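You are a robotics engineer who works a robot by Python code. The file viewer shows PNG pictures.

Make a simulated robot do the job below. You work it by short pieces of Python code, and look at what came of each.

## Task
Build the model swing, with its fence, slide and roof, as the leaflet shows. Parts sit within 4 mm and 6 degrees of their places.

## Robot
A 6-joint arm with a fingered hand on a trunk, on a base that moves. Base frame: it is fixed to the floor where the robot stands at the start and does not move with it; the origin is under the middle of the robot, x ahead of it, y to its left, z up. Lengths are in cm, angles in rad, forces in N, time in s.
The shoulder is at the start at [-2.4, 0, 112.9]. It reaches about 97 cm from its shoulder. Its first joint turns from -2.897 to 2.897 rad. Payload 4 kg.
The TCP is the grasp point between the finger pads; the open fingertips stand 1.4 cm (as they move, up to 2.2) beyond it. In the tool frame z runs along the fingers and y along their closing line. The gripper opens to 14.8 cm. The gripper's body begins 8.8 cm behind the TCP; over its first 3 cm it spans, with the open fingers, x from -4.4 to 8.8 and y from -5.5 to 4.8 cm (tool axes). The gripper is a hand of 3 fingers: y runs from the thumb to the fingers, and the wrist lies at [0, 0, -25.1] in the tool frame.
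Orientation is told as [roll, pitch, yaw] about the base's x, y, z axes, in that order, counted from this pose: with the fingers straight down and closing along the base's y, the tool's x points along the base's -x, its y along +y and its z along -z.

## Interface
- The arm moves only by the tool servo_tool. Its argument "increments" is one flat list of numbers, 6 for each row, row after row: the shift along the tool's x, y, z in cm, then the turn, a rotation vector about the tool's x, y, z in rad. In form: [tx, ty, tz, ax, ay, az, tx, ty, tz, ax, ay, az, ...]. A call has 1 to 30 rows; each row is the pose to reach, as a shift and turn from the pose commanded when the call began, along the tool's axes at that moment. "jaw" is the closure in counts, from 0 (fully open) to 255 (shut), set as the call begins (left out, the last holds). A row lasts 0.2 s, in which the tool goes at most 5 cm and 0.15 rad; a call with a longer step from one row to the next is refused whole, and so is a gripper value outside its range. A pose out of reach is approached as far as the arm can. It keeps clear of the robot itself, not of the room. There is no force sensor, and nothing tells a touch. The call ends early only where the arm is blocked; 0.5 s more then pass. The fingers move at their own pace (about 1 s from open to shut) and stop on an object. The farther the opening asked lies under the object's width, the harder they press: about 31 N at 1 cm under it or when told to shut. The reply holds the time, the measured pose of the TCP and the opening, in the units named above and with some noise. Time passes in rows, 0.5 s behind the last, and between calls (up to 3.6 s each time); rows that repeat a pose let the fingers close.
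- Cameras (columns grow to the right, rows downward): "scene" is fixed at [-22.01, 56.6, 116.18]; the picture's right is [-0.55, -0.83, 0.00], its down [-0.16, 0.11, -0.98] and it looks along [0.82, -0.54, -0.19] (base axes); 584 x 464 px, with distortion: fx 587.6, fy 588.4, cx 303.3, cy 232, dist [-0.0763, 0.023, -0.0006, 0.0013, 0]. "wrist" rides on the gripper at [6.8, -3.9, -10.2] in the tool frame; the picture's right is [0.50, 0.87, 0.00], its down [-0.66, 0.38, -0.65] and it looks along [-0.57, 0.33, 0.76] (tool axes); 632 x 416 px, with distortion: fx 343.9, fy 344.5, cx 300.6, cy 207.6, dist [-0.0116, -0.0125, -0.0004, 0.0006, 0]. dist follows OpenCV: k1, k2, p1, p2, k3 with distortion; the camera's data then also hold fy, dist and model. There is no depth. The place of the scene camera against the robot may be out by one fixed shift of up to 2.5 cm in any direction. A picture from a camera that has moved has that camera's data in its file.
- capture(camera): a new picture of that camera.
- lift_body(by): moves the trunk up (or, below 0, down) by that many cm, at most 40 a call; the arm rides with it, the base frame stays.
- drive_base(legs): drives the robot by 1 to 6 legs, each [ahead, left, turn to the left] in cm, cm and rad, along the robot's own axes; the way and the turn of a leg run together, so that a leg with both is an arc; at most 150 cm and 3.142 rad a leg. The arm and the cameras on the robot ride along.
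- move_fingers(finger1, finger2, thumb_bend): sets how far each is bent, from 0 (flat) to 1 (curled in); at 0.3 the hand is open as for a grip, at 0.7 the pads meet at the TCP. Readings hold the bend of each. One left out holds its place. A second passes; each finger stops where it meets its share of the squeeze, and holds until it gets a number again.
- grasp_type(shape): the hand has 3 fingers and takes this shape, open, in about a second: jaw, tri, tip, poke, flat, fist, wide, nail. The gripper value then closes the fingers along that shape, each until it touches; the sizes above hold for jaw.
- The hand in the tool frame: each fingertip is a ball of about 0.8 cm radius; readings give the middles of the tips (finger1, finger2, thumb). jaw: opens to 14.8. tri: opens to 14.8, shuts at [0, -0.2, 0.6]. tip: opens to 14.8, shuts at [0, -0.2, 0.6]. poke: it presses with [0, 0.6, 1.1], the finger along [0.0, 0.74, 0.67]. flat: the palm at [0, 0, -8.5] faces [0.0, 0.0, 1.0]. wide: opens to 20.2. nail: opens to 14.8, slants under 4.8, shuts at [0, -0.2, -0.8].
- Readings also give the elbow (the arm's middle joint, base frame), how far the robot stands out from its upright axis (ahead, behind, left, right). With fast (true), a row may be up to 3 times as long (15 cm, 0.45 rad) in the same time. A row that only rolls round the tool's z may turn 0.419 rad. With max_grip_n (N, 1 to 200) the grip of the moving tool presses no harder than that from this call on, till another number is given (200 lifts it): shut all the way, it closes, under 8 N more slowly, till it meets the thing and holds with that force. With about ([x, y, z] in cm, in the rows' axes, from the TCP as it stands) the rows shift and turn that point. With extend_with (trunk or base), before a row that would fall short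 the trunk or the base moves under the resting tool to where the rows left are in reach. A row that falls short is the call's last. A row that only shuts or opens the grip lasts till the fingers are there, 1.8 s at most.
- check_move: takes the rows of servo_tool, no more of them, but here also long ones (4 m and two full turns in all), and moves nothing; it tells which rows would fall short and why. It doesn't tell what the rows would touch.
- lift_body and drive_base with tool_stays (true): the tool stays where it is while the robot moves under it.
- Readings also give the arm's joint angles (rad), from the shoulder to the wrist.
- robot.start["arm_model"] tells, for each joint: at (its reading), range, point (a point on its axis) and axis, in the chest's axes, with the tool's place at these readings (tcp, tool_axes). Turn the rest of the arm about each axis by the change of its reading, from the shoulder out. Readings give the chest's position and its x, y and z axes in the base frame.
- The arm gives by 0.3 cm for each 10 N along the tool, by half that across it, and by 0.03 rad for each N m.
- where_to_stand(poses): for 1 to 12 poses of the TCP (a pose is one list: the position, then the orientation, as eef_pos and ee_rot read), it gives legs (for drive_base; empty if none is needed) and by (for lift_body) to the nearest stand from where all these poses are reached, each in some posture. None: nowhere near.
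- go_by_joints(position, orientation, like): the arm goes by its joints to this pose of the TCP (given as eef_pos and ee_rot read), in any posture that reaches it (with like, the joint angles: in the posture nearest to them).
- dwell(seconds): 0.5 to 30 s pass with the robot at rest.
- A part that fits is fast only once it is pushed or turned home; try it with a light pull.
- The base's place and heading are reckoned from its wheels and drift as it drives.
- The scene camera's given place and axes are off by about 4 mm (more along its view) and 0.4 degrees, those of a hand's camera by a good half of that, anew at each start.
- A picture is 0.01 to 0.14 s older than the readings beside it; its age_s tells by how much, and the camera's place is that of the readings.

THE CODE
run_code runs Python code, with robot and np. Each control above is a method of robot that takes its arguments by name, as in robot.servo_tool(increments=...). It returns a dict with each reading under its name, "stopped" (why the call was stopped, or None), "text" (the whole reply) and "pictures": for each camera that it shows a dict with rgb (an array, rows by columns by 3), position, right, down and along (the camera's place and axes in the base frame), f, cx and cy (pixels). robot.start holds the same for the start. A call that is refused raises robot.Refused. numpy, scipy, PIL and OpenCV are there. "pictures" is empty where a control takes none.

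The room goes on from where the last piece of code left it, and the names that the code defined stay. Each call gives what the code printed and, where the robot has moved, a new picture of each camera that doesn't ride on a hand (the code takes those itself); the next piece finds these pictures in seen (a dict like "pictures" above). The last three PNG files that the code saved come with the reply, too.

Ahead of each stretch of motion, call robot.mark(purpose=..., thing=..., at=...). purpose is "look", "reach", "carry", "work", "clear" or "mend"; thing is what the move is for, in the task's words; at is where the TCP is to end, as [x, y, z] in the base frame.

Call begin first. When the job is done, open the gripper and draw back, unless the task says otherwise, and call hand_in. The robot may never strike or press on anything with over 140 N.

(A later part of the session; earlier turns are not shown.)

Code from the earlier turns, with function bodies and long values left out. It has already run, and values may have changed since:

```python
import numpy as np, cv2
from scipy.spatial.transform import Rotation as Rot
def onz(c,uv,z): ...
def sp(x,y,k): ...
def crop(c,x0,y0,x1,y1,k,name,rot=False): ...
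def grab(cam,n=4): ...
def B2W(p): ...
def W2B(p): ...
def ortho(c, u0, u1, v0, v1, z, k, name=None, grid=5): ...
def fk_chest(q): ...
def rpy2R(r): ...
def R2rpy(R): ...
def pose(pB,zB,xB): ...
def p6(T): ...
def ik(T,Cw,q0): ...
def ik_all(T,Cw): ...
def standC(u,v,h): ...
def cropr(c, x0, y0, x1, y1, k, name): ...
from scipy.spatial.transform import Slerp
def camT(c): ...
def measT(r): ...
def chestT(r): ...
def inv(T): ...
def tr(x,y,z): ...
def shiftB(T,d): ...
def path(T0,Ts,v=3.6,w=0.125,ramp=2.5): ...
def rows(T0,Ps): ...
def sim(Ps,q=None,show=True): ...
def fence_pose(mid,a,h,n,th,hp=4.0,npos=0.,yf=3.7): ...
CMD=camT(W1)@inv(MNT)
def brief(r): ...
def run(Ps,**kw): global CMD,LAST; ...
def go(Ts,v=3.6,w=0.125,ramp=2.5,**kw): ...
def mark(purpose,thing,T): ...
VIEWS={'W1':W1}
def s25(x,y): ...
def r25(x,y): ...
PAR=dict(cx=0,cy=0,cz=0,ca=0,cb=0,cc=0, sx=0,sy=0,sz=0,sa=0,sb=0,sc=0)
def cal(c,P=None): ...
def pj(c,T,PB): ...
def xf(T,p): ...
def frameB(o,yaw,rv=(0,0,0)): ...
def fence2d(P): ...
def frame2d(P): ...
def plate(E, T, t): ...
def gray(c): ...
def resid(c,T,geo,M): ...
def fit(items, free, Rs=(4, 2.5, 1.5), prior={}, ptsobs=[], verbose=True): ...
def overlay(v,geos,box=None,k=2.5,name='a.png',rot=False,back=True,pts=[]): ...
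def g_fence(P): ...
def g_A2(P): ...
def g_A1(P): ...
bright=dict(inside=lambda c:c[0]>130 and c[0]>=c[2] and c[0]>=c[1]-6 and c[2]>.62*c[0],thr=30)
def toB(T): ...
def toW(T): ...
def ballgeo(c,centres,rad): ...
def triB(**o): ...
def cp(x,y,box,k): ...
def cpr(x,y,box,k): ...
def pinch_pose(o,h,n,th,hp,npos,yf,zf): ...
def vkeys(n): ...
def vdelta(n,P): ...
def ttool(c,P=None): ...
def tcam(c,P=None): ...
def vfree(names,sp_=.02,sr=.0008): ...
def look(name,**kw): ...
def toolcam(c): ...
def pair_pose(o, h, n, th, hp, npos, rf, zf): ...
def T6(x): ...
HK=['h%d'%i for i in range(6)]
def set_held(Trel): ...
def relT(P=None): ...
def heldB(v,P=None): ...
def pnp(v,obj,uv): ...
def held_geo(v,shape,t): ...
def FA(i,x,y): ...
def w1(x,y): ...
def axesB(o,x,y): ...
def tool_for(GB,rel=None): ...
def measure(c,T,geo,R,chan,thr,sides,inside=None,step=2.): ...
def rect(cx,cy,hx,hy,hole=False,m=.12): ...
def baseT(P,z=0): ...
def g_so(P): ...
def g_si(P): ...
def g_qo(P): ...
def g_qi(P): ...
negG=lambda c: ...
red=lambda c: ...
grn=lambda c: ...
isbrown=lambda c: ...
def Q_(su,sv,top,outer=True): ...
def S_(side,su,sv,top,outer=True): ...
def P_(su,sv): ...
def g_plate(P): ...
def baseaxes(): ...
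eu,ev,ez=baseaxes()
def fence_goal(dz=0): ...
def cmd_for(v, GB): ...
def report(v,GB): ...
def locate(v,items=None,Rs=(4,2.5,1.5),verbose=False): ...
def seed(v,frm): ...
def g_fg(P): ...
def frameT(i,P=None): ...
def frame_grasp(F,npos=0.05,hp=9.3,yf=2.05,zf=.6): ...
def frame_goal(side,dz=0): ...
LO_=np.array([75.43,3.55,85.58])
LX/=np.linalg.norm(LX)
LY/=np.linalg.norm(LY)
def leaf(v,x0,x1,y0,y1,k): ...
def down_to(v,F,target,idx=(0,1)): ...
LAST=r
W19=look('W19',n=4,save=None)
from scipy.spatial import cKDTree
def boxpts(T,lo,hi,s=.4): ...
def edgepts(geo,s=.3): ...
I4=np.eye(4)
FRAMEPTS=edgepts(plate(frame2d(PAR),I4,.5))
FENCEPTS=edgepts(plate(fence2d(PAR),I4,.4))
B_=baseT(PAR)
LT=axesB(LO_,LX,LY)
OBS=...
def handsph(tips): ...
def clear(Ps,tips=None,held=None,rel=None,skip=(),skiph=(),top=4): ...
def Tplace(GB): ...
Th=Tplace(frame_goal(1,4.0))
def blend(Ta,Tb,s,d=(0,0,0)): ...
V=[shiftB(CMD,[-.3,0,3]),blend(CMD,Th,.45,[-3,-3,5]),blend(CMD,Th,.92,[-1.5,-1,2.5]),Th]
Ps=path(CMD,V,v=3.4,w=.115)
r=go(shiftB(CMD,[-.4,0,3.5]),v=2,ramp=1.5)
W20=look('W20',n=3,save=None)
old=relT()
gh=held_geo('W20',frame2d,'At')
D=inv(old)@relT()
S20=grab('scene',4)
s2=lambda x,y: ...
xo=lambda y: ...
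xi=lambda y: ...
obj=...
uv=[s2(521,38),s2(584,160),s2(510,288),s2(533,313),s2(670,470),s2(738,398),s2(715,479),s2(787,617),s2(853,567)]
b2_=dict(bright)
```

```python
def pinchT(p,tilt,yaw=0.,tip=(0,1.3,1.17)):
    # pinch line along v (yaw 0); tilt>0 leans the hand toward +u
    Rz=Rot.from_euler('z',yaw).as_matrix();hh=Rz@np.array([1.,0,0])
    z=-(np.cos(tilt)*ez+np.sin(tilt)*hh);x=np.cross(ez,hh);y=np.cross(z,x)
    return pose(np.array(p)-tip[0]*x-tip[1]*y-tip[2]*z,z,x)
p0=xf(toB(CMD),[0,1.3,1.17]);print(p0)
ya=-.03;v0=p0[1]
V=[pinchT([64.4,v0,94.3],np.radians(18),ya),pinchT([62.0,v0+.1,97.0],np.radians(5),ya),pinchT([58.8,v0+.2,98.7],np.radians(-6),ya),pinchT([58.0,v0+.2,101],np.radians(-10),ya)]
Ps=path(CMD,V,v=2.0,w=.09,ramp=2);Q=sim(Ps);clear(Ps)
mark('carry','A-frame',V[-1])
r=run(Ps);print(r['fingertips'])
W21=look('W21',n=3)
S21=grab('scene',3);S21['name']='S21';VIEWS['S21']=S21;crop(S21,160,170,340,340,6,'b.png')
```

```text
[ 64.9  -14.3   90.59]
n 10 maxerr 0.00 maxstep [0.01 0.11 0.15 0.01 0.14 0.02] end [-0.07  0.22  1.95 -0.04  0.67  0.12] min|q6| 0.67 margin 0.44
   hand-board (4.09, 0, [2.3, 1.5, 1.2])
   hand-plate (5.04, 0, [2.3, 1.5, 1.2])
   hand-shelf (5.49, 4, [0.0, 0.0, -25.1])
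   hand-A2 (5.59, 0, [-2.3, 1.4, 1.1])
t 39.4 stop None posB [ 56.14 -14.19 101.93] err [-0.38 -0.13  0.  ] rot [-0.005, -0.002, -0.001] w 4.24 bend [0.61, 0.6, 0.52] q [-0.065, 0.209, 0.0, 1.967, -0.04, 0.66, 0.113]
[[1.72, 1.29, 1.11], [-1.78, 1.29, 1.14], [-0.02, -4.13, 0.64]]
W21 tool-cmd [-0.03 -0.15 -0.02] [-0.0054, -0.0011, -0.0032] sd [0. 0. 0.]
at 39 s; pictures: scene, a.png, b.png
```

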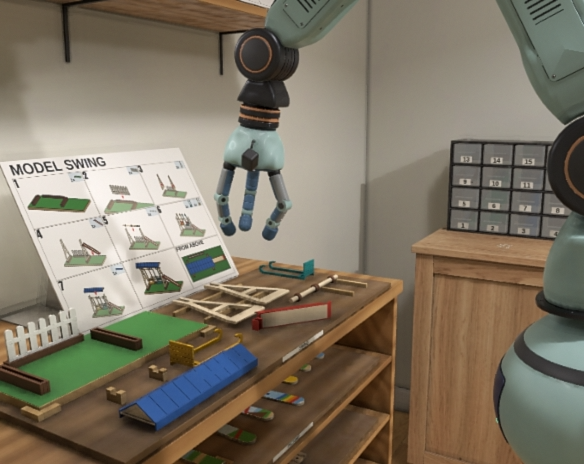

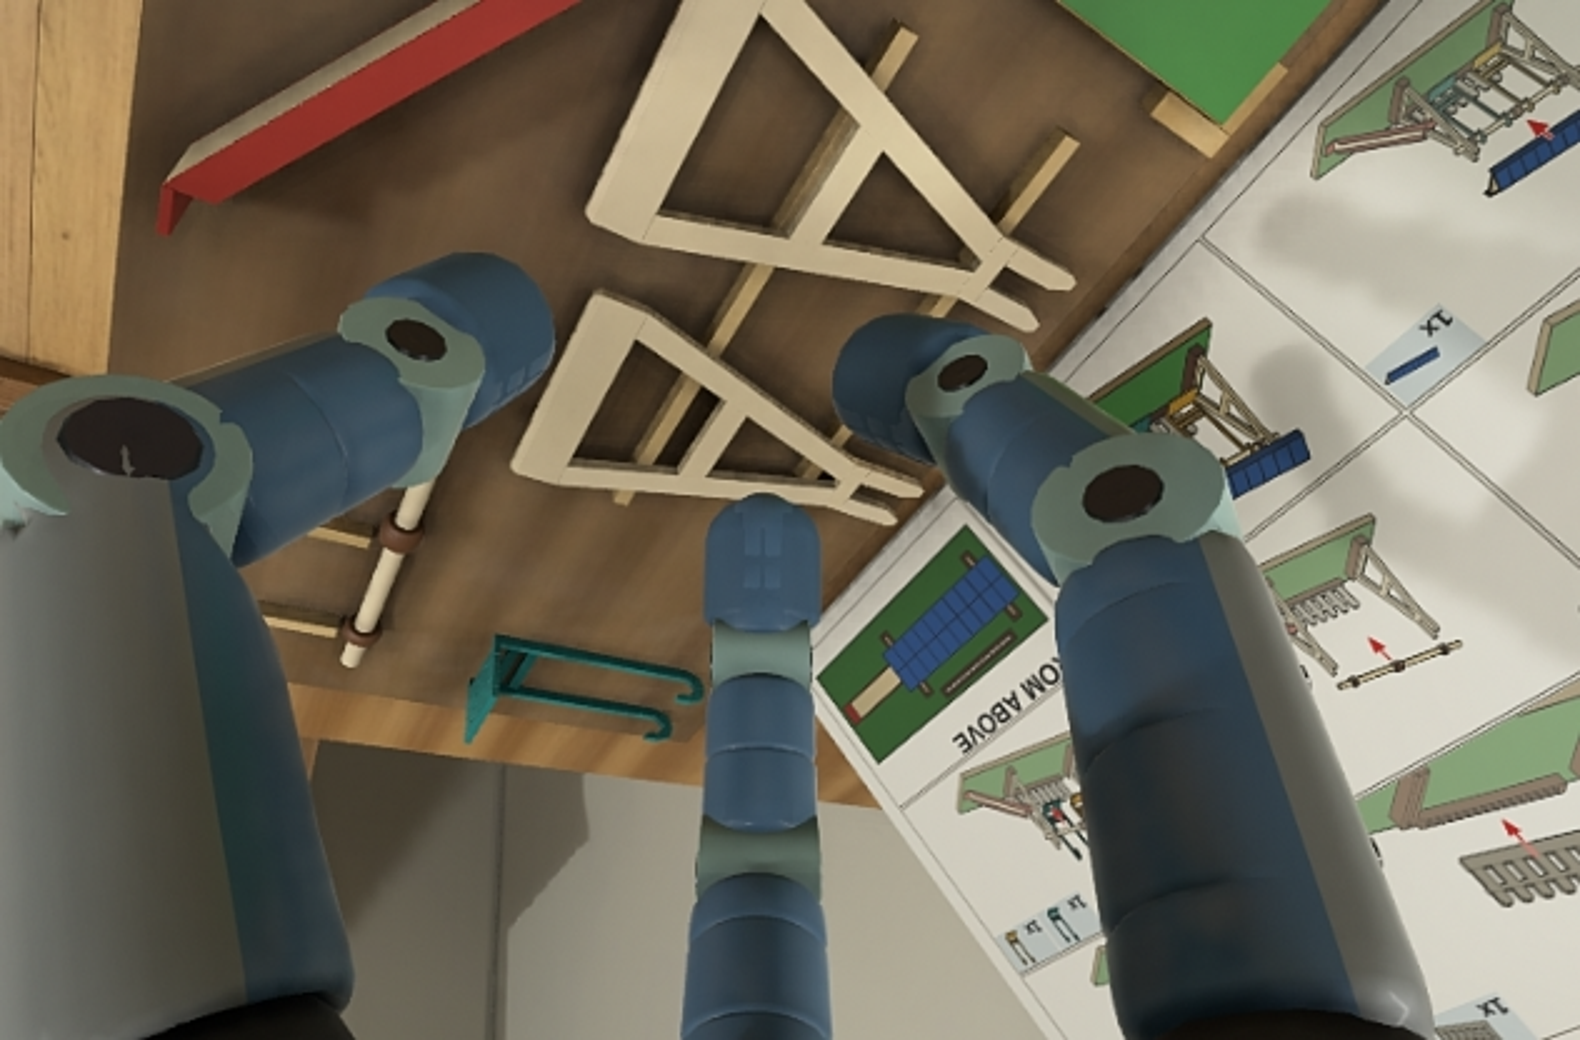

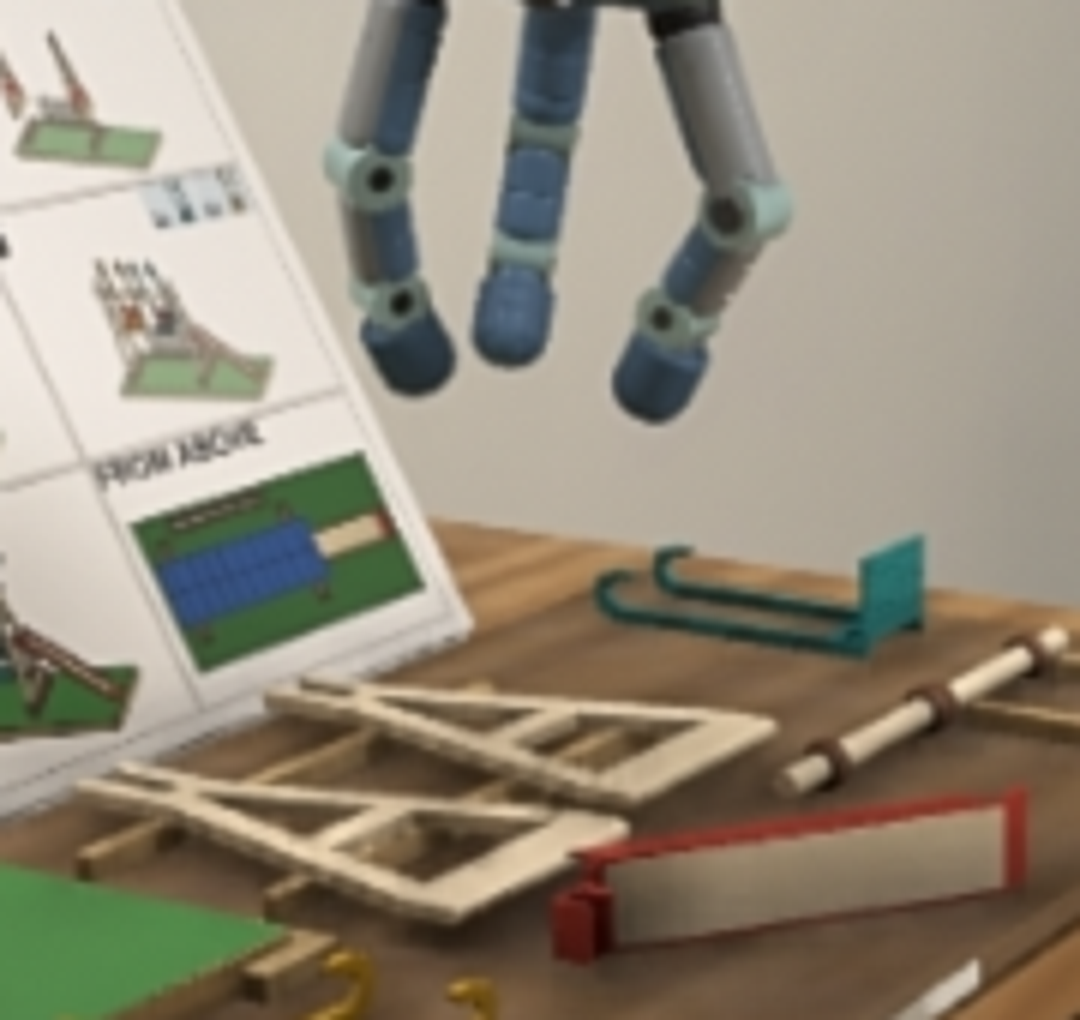

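```python
A1old=frameT(1).copy();rel20=relT().copy()
seed('W21','W18');locate('W21',[('W21',g_A2,b2_)],Rs=(5,3,2))
PAR['A1u']-=1.45
fit([('W21',g_A1,b2_)],['A1u','A1v','A1y'],Rs=(7,4,2.5,1.5))
overlay('W21',[g_A1,g_A2],(180,0,460,230),5,'a.png',back=False)
def zoomtips(v,geos,name,box=(240,60,460,280)):
    c=VIEWS[v];tips=xf(toB(ttool(c)),c['r']['fingertips']);overlay(v,geos+[ballgeo(c,tips,.8)],box,5.5,name)
zoomtips('W20',[gh],'b.png');zoomtips('W19',[],'c.png')
# centre of mass of the frame
im=np.zeros((1600,900),np.uint8);f=lambda pts:np.array([[(x+4.5)*100,y*100] for x,y in pts],np.int32)
cv2.fillPoly(im,[f([(-4,0),(4,0),(4,1.8),(1.2,12),(1.2,15.6),(-1.2,15.6),(-1.2,12),(-4,1.8)])],1)
for a,b in((1.8,5.7),(6.8,12)):cv2.fillPoly(im,[f([(-xi(a),a),(xi(a),a),(xi(b),b),(-xi(b),b)])],0)
cv2.fillPoly(im,[f([(-.43,12.8),(.43,12.8),(.43,16),(-.43,16)])],0);print(im.sum()/1e4,np.nonzero(im)[0].mean()/100)
cW=cal(W21)
for x,y in((897,20),(918,34),(1062,128),(1079,141)):print(xf(inv(frameT(1)),W2B(onz(cW,s25(x,y),86.77))),xf(inv(frameT(2)),W2B(onz(cW,s25(x,y),86.77))))
```

```text
W21 delta [-0.0821, 0.0388, 0.02, -0.0023, -0.0003, 0.0022] [144]
W21 g_A1 250 med 0.12 mean 0.17
{'A1u': (55.7765, 0.005), 'A1v': (-14.0557, 0.007), 'A1y': (-1.6048, 0.001)}
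45.9448 5.876096293813446
[-4.49  5.3  -0.26] [-14.5    4.09  -0.26]
[-4.5   6.03 -0.26] [-14.5    4.82  -0.26]
[-4.57 11.62 -0.26] [-14.55  10.42  -0.26]
[-4.54 12.41 -0.26] [-14.51  11.21  -0.26]
at 39 s; pictures: a.png, b.png, c.png
```

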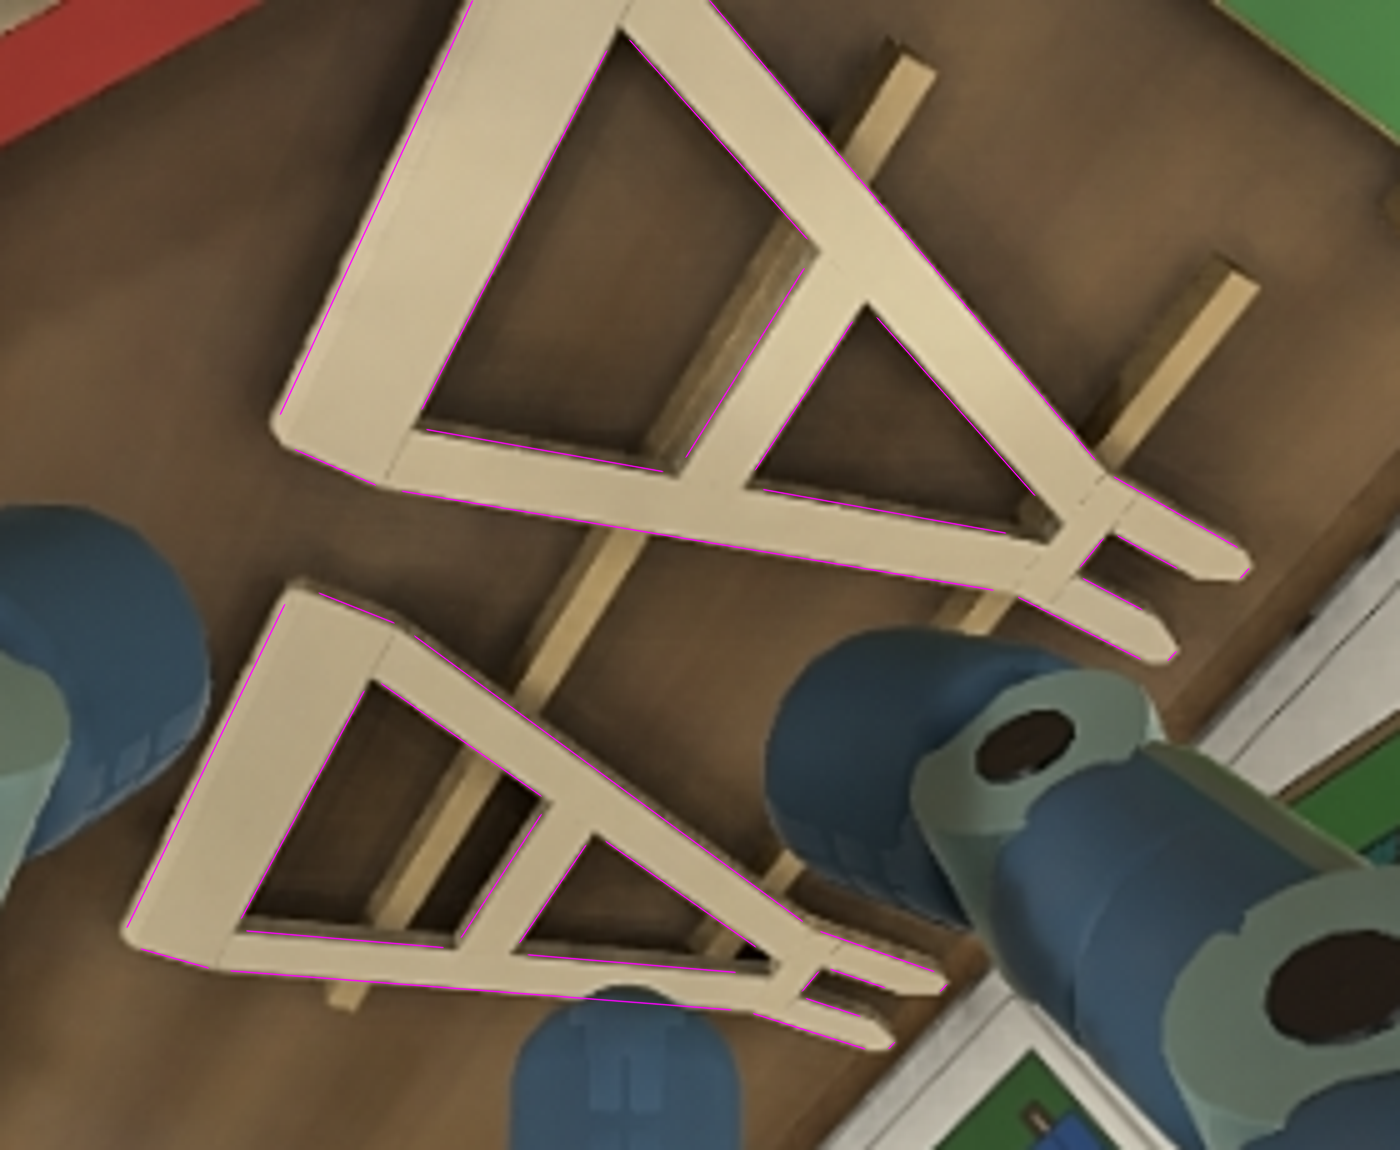

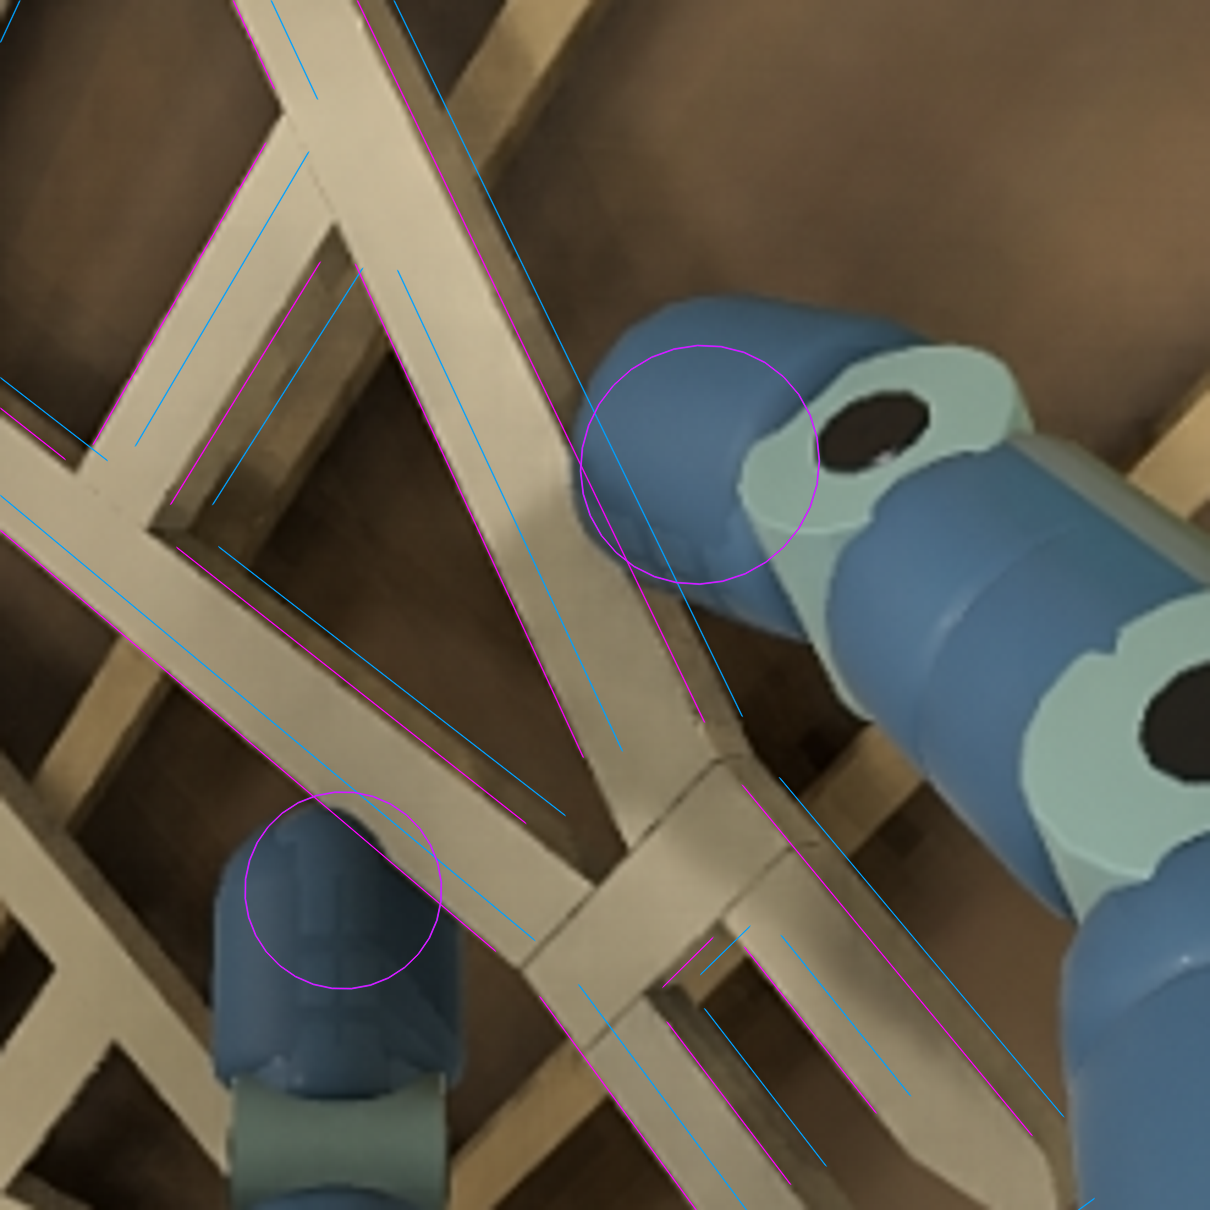

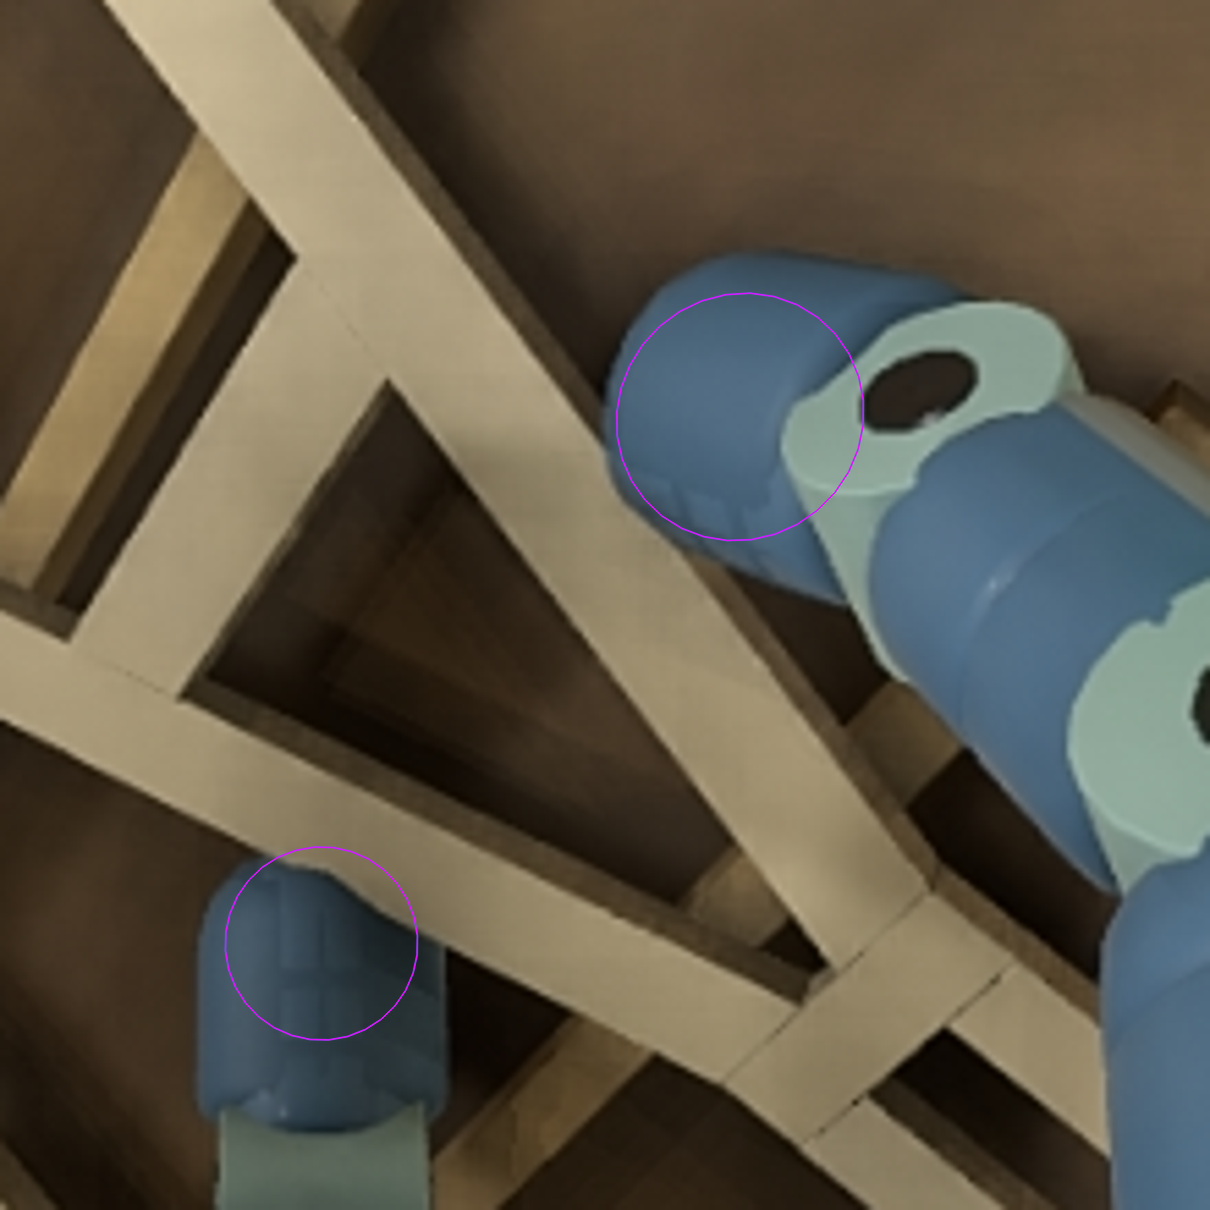

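```python
NT=np.radians(10)
def neck_grasp(F,npos=0.,hp=13.8,yf=1.65,zf=1.1): return pinch_pose(F[:3,3],F[:3,1],F[:3,2],NT,hp,npos,yf,zf)
Tg1=neck_grasp(frameT(1));Tpre=shiftB(Tg1,[0,0,2.2])
Ps=path(CMD,[shiftB(Tpre,[-2,0,4]),Tpre]);Q=sim(Ps);clear(Ps)
mark('mend','A-frame',Tpre)
r=robot.move_fingers(finger1=0.555,finger2=0.555);LAST=r;print(r['fingertips'])
r=run(Ps,max_grip_n=10);print(r['fingertips'])
W22=look('W22',n=6,save=None)
seed('W22','W18');locate('W22',[('W22',g_A2,b2_),('W22',g_A1,b2_)],verbose=True)
tips=xf(toB(ttool(W22)),r['fingertips']);print(xf(inv(frameT(1)),tips))
overlay('W22',[g_A1,g_A2,ballgeo(W22,tips,.8)],None,2.5,'a.png',back=False)
```

```text
n 8 maxerr 0.00 maxstep [0.01 0.14 0.19 0.01 0.14 0.02] end [-0.03  0.87  1.13  0.01  1.19  0.06] min|q6| 0.69 margin 0.64
   hand-board (2.42, 7, [-1.8, 1.3, 1.1])
   hand-plate (4.75, 7, [2.1, 1.4, 0.2])
   hand-shelf (5.5, 2, [0.0, 0.0, -25.1])
   hand-leaflet (5.93, 7, [1.7, 1.3, 1.1])
[[3.07, 1.84, 0.63], [-3.14, 1.76, 0.67], [-0.02, -4.13, 0.64]]
t 42.6 stop None posB [ 68.03 -14.43  90.59] err [-0.11  0.05 -0.01] rot [-0.001, 0.001, 0.002] w 5.13 bend [0.55, 0.55, 0.52] q [-0.033, 0.859, 0.0, 1.14, 0.009, 1.189, 0.061]
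[[3.07, 1.84, 0.63], [-3.11, 1.71, 0.65], [-0.02, -4.13, 0.64]]
W22 tool-cmd [ 0.12 -0.02 -0.04] [-0.0018, 0.0027, 0.0011] sd [0. 0. 0.]
W22 g_A2 146 med 0.10 mean 0.05
W22 g_A1 222 med 0.15 mean 0.03
{'VW22_0': (-0.0985, 0.009), 'VW22_1': (-0.0123, 0.013), 'VW22_2': (0.0702, 0.017), 'VW22_3': (-0.0018, 0.001), 'VW22_4': (-0.0023, 0.001), 'VW22_5': (0.0009, 0.001)}
W22 delta [-0.0985, -0.0123, 0.0702, -0.0018, -0.0023, 0.0009] [146, 222]
[[-3.06 14.06  2.61]
 [ 3.12 13.92  2.61]
 [ 0.02  8.17  3.61]]
at 43 s; pictures: scene, a.png
```

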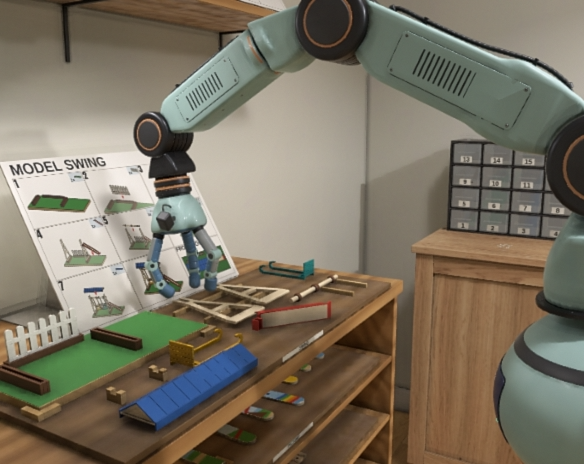

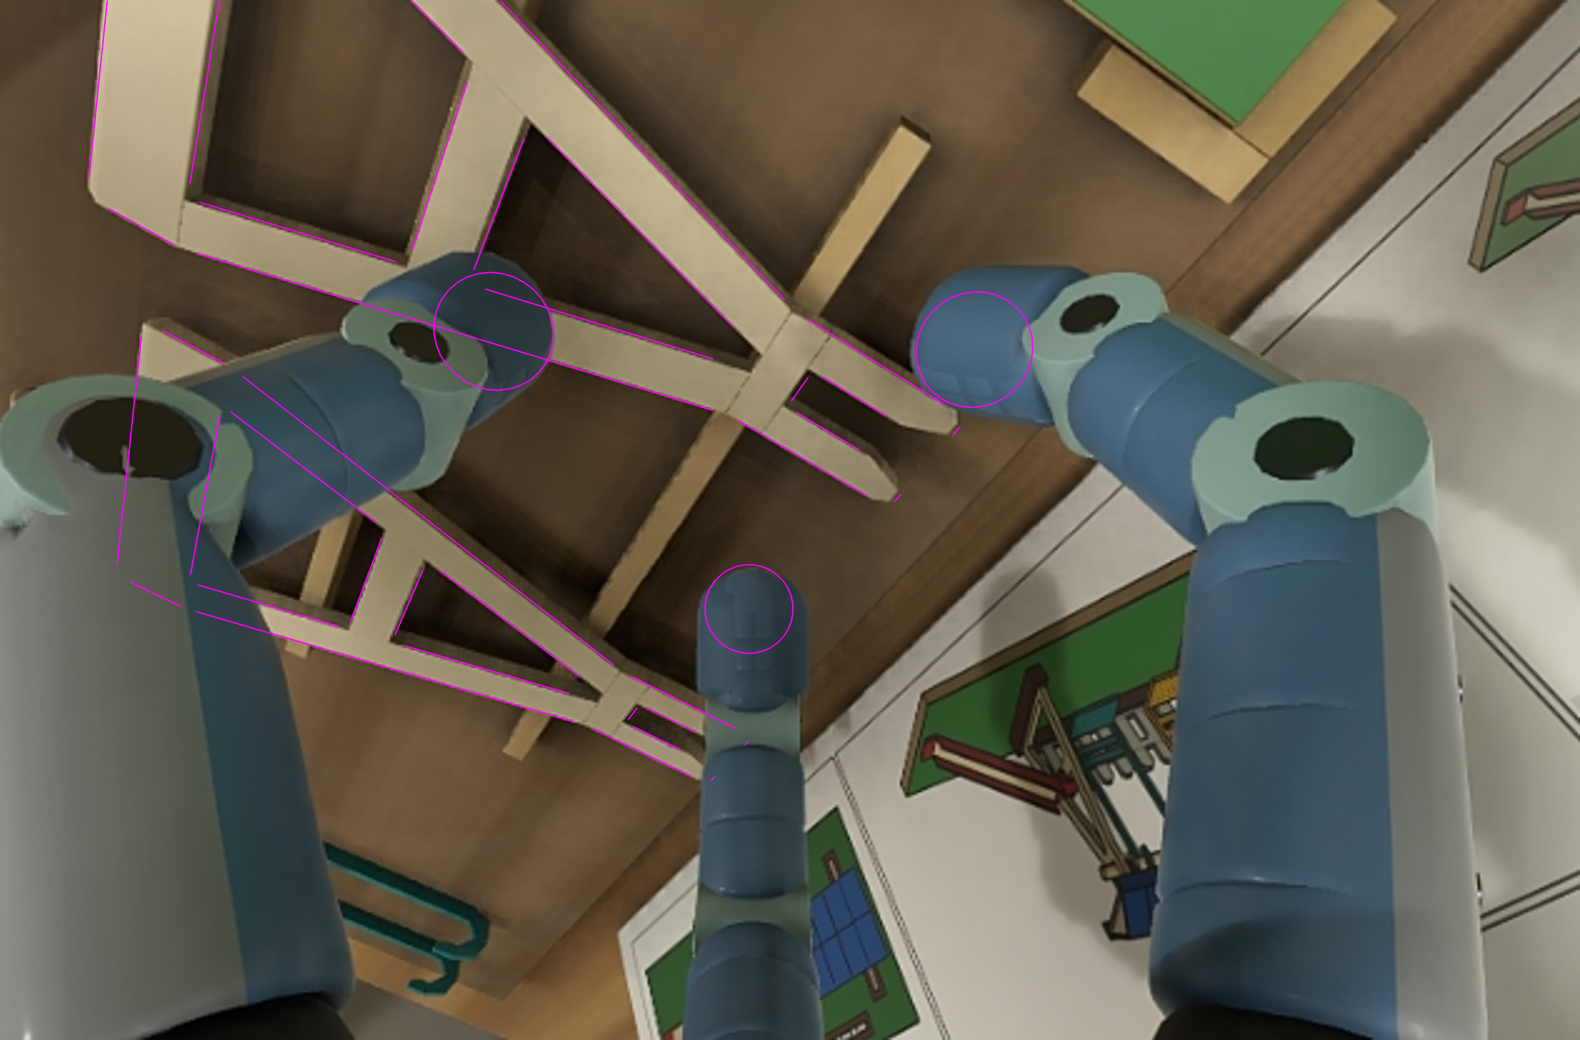

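```python
T1=down_to('W22',frameT(1),[0,14.0,.03])
mark('mend','A-frame',T1)
r=go(T1,v=1.2,ramp=1.5);print(r['fingertips'])
r=robot.move_fingers(finger1=0.655,finger2=0.655);LAST=r;brief(r);print(r['fingertips'])
W23=look('W23',n=4,save=None)
seed('W23','W22');locate('W23',[('W23',g_A2,b2_)])
set_held(inv(ttool(W23))@toW(frameT(1)))
gh=held_geo('W23',frame2d,'At');fit([('W23',gh,b2_)],HK,Rs=(6,4,2.5,1.5))
print('tips',xf(inv(relT()),r['fingertips']))
zoomtips('W23',[gh],'a.png',(180,40,460,280))
```

```text
t 43.7 stop None posB [ 68.01 -14.46  87.86] err [-0.13 -0.01 -0.16] rot [-0.002, 0.001, 0.002] w 5.13 bend [0.55, 0.55, 0.52] q [-0.033, 0.895, 0.0, 1.147, 0.009, 1.143, 0.059]
[[3.07, 1.84, 0.63], [-3.11, 1.71, 0.65], [-0.02, -4.13, 0.64]]
t 44.9 stop None posB [ 67.99 -14.44  88.13] err [-0.16  0.01  0.11] rot [-0.005, 0.006, 0.001] w 4.5 bend [0.59, 0.57, 0.52] q [-0.031, 0.892, 0.0, 1.15, 0.014, 1.141, 0.056]
[[2.43, 1.37, 0.84], [-2.8, 1.6, 0.64], [-0.02, -4.13, 0.64]]
W23 tool-cmd [ 0.08 -0.2  -0.09] [-0.0046, 0.005, 0.0022] sd [0. 0. 0.]
W23 delta [0.0426, 0.1239, -0.0727, -0.001, 0.0007, -0.0005] [143]
W23 g 219 med 0.22 mean 0.06
{'h0': (-0.1217, 0.03), 'h1': (-0.0534, 0.01), 'h2': (0.052, 0.051), 'h3': (0.0027, 0.005), 'h4': (-0.013, 0.004), 'h5': (0.0005, 0.003)}
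tips [[-2.46 13.61  0.06]
 [ 2.78 13.85  0.12]
 [-0.    8.22  1.15]]
at 45 s; pictures: scene, a.png
```

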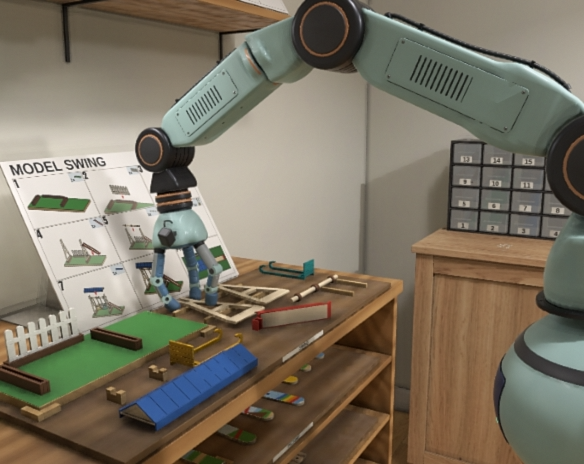

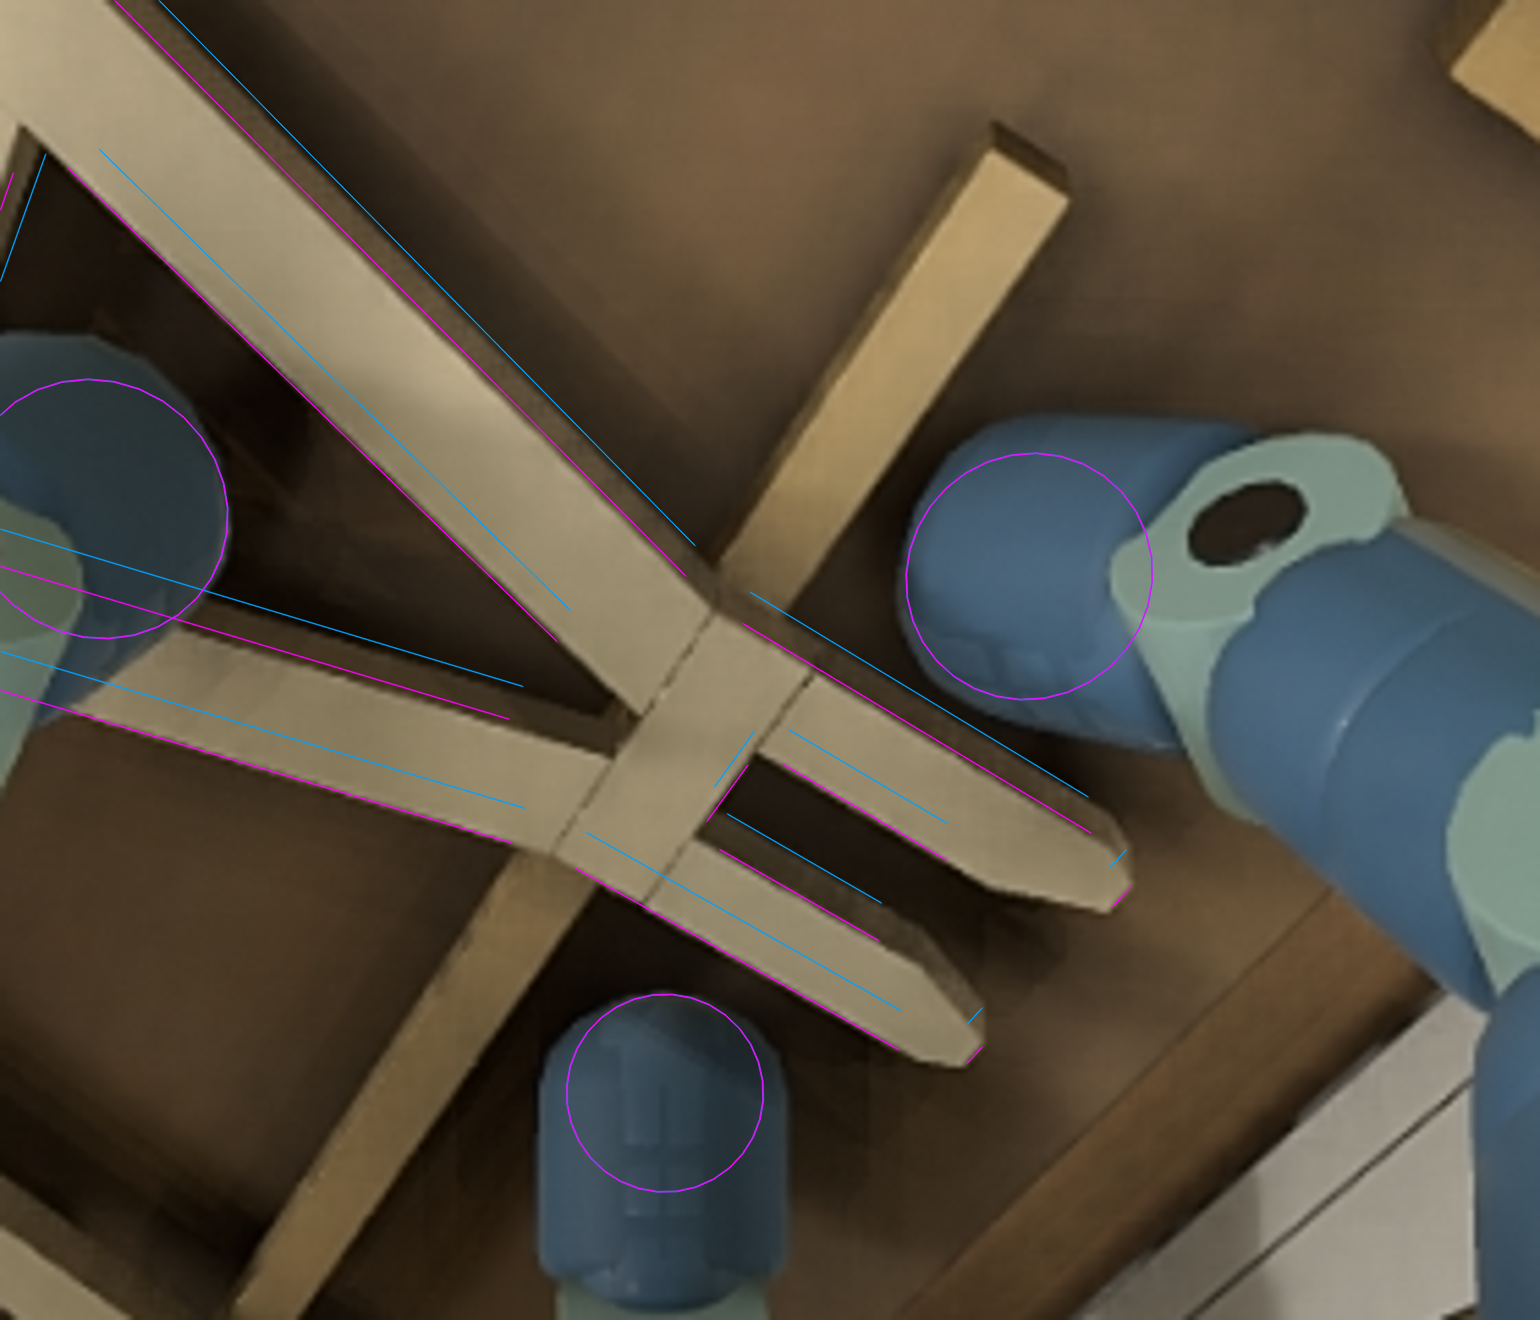

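```python
mark('mend','A-frame',shiftB(CMD,[0,0,.2]))
r=run([shiftB(CMD,[0,0,.2])]);print(r['fingertips'])
r=robot.move_fingers(finger1=0.655,finger2=0.655);LAST=r;brief(r);print(r['fingertips'])
W24=look('W24',n=4,save=None)
seed('W24','W23');locate('W24',[('W24',g_A2,b2_)])
set_held(inv(ttool(W24))@toW(frameT(1)))
gh=held_geo('W24',frame2d,'At');fit([('W24',gh,b2_)],HK,Rs=(6,4,2.5,1.5))
print('tips',xf(inv(relT()),r['fingertips']))
zoomtips('W24',[gh],'a.png',(180,40,460,280))
```

```text
t 45.4 stop None posB [ 67.87 -14.43  88.15] err [-0.28  0.02 -0.07] rot [-0.003, 0.004, 0.001] w 4.21 bend [0.61, 0.57, 0.52] q [-0.033, 0.892, 0.0, 1.147, 0.01, 1.145, 0.059]
[[1.97, 1.25, 0.78], [-2.8, 1.6, 0.64], [-0.02, -4.13, 0.64]]
t 46.7 stop None posB [ 67.87 -14.42  88.16] err [-0.27  0.03 -0.06] rot [-0.001, 0.002, 0.002] w 3.71 bend [0.65, 0.6, 0.52] q [-0.033, 0.892, 0.0, 1.147, 0.009, 1.147, 0.059]
[[1.66, 0.82, 0.49], [-2.13, 1.18, 0.85], [-0.02, -4.13, 0.64]]
W24 tool-cmd [ 0.16 -0.06  0.19] [-0.0016, 0.0033, 0.0025] sd [0. 0. 0.]
W24 delta [-0.0159, 0.0083, -0.2967, -0.0006, 0.0006, 0.0002] [142]
W24 g 213 med 0.22 mean 0.05
{'h0': (-0.4307, 0.033), 'h1': (-0.1153, 0.013), 'h2': (0.3301, 0.058), 'h3': (-0.0148, 0.005), 'h4': (0.0498, 0.004), 'h5': (-0.0492, 0.003)}
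tips [[-2.07 13.1   0.46]
 [ 1.72 13.57  0.23]
 [-0.2   8.27  1.17]]
at 47 s; pictures: scene, a.png
```

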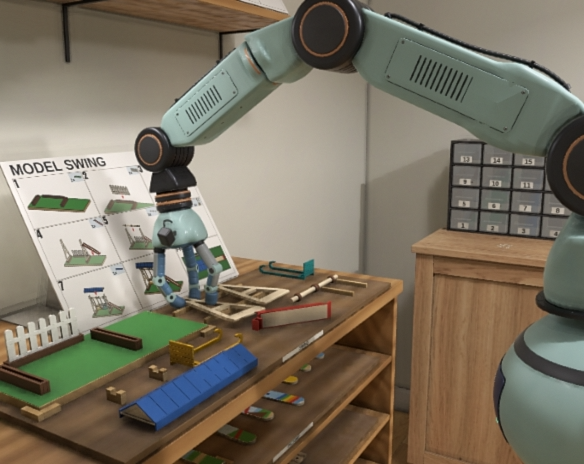

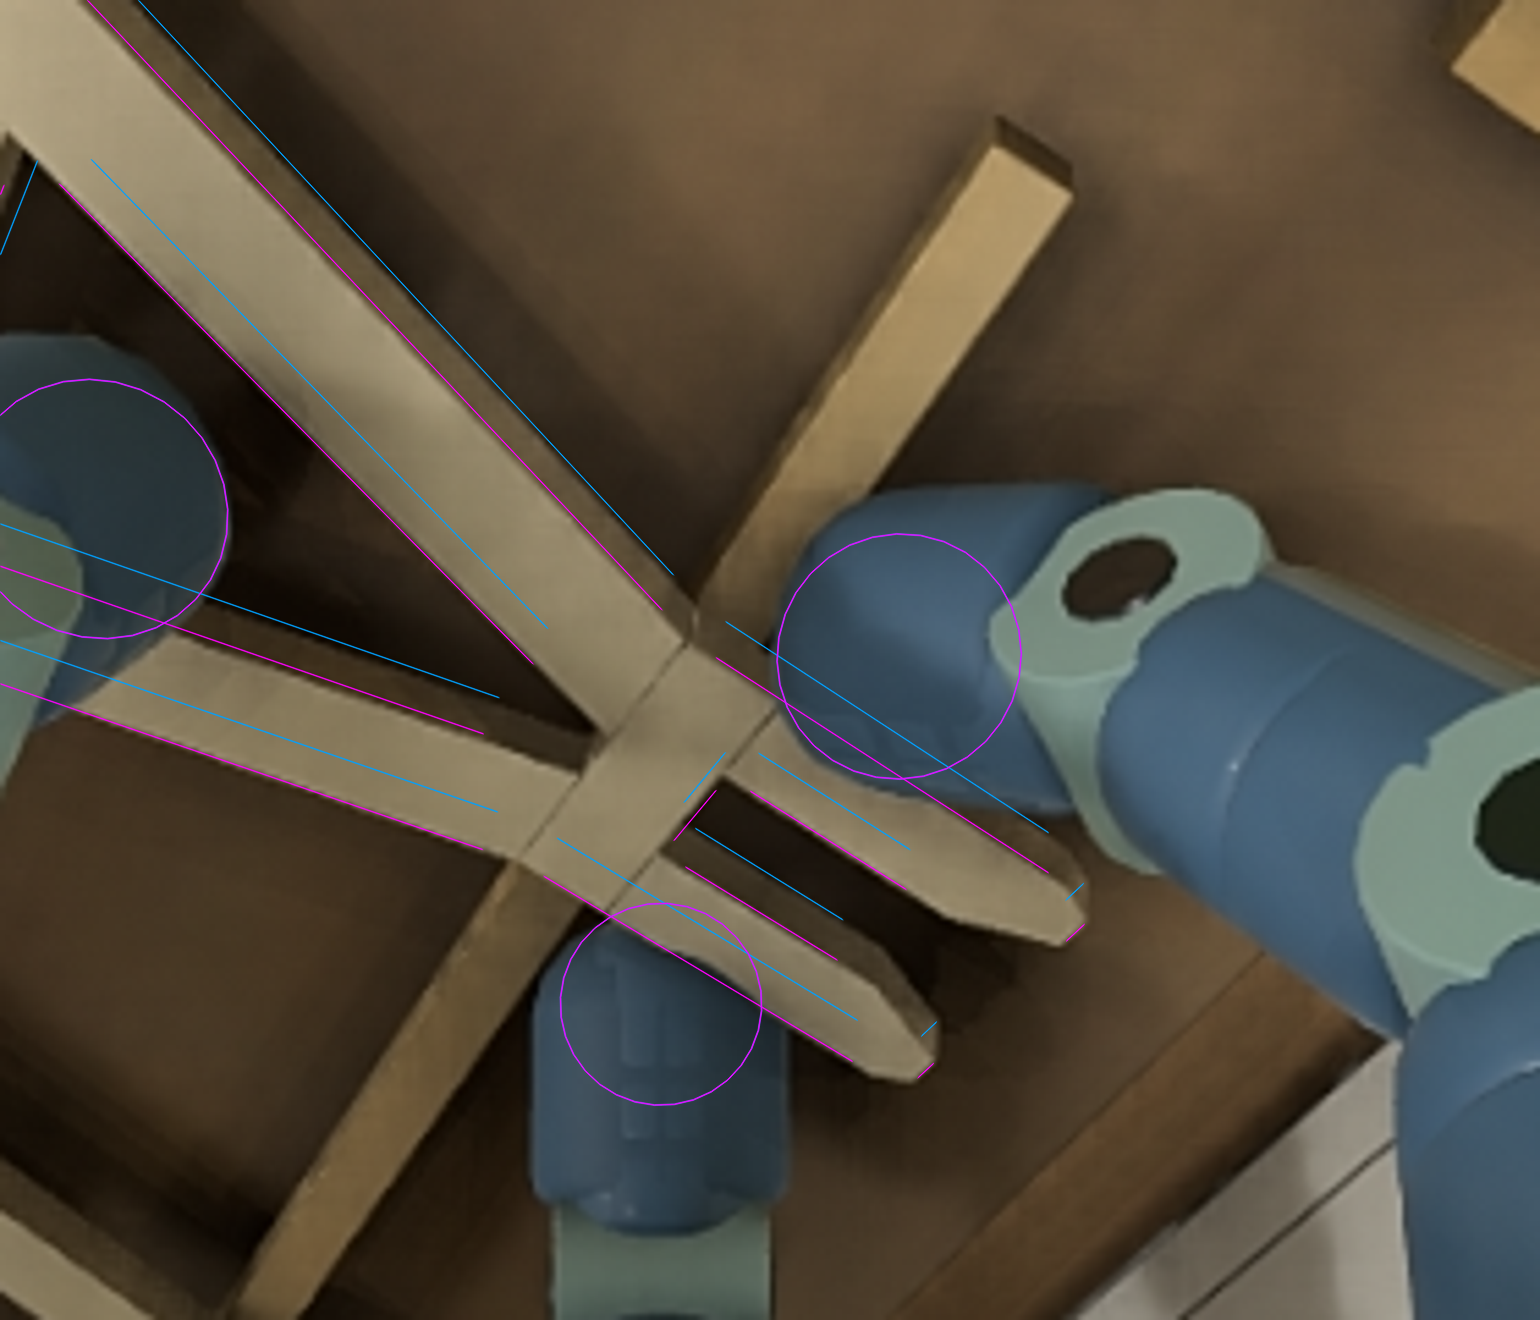

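```python
bt=dict(b2_);bt['sides']='top';bt['thr']=18
for v in('W22','W23','W24'):
    locate(v,[(v,g_A2,bt)]+([(v,g_A1,bt)] if v!='W24' else []))
    c=VIEWS[v];print(xf(toB(ttool(c)),c['r']['fingertips'])[:,2])
set_held(inv(ttool(W24))@toW(frameT(1)))
fit([('W24',gh,bt)],HK,Rs=(6,4,2.5,1.5));print(heldB('W24'))
print('tips',xf(inv(relT()),r['fingertips']))
set_held(rel20);g20=held_geo('W20',frame2d,'At');fit([('W20',g20,bt)],HK,Rs=(2.5,1.5));print('tips20',xf(inv(relT()),W20['r']['fingertips']))
set_held(inv(ttool(W19))@toW(A1old));g19=held_geo('W19',frame2d,'At');fit([('W19',g19,bt)],HK,Rs=(6,4,2.5,1.5));print('tips19',xf(inv(relT()),W19['r']['fingertips']))
set_held(inv(ttool(W24))@toW(frameT(1)));fit([('W24',gh,bt)],HK,Rs=(6,4,2.5,1.5),verbose=False)
zoomtips('W24',[gh],'a.png',(180,40,460,280))
```

```text
W22 delta [-0.0919, 0.0831, 0.0508, 0.0008, -0.001, 0.0045] [289, 430]
[89.64 89.64 90.66]
W23 delta [-0.0638, 0.1767, 0.0546, -0.0023, -0.0022, 0.0013] [272, 432]
[87.01 87.15 88.12]
W24 delta [0.0157, 0.0265, -0.2981, -0.0011, -0.0, 0.0013] [268]
[87.71 87.28 88.4 ]
W24 g 361 med 0.51 mean 0.46
{'h0': (-0.4462, 0.025), 'h1': (-0.0836, 0.01), 'h2': (0.3441, 0.044), 'h3': (-0.017, 0.004), 'h4': (0.0522, 0.004), 'h5': (-0.0508, 0.002)}
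[[ -0.09   1.     0.01  55.71]
 [ -1.    -0.08  -0.05 -13.61]
 [ -0.05  -0.02   1.    87.38]
 [  0.     0.     0.     1.  ]]
tips [[-2.1  13.09  0.47]
 [ 1.69 13.56  0.24]
 [-0.23  8.25  1.17]]
W20 g 506 med 0.50 mean 0.54
{'h0': (0.0468, 0.009), 'h1': (-0.0583, 0.008), 'h2': (-0.0221, 0.009), 'h3': (-0.0, 0.002), 'h4': (-0.0017, 0.002), 'h5': (0.0015, 0.001)}
tips20 [[-2.42 10.4   0.09]
 [ 2.16 10.4   0.23]
 [-0.04  7.31  4.85]]
W19 g 508 med 0.73 mean 0.65
{'h0': (0.0029, 0.01), 'h1': (-0.2878, 0.01), 'h2': (-0.0112, 0.015), 'h3': (0.002, 0.002), 'h4': (0.0002, 0.003), 'h5': (-0.0051, 0.001)}
tips19 [[-2.92  8.82  0.16]
 [ 2.71  8.86  0.13]
 [-0.09  4.02  3.06]]
at 47 s; pictures: a.png
```

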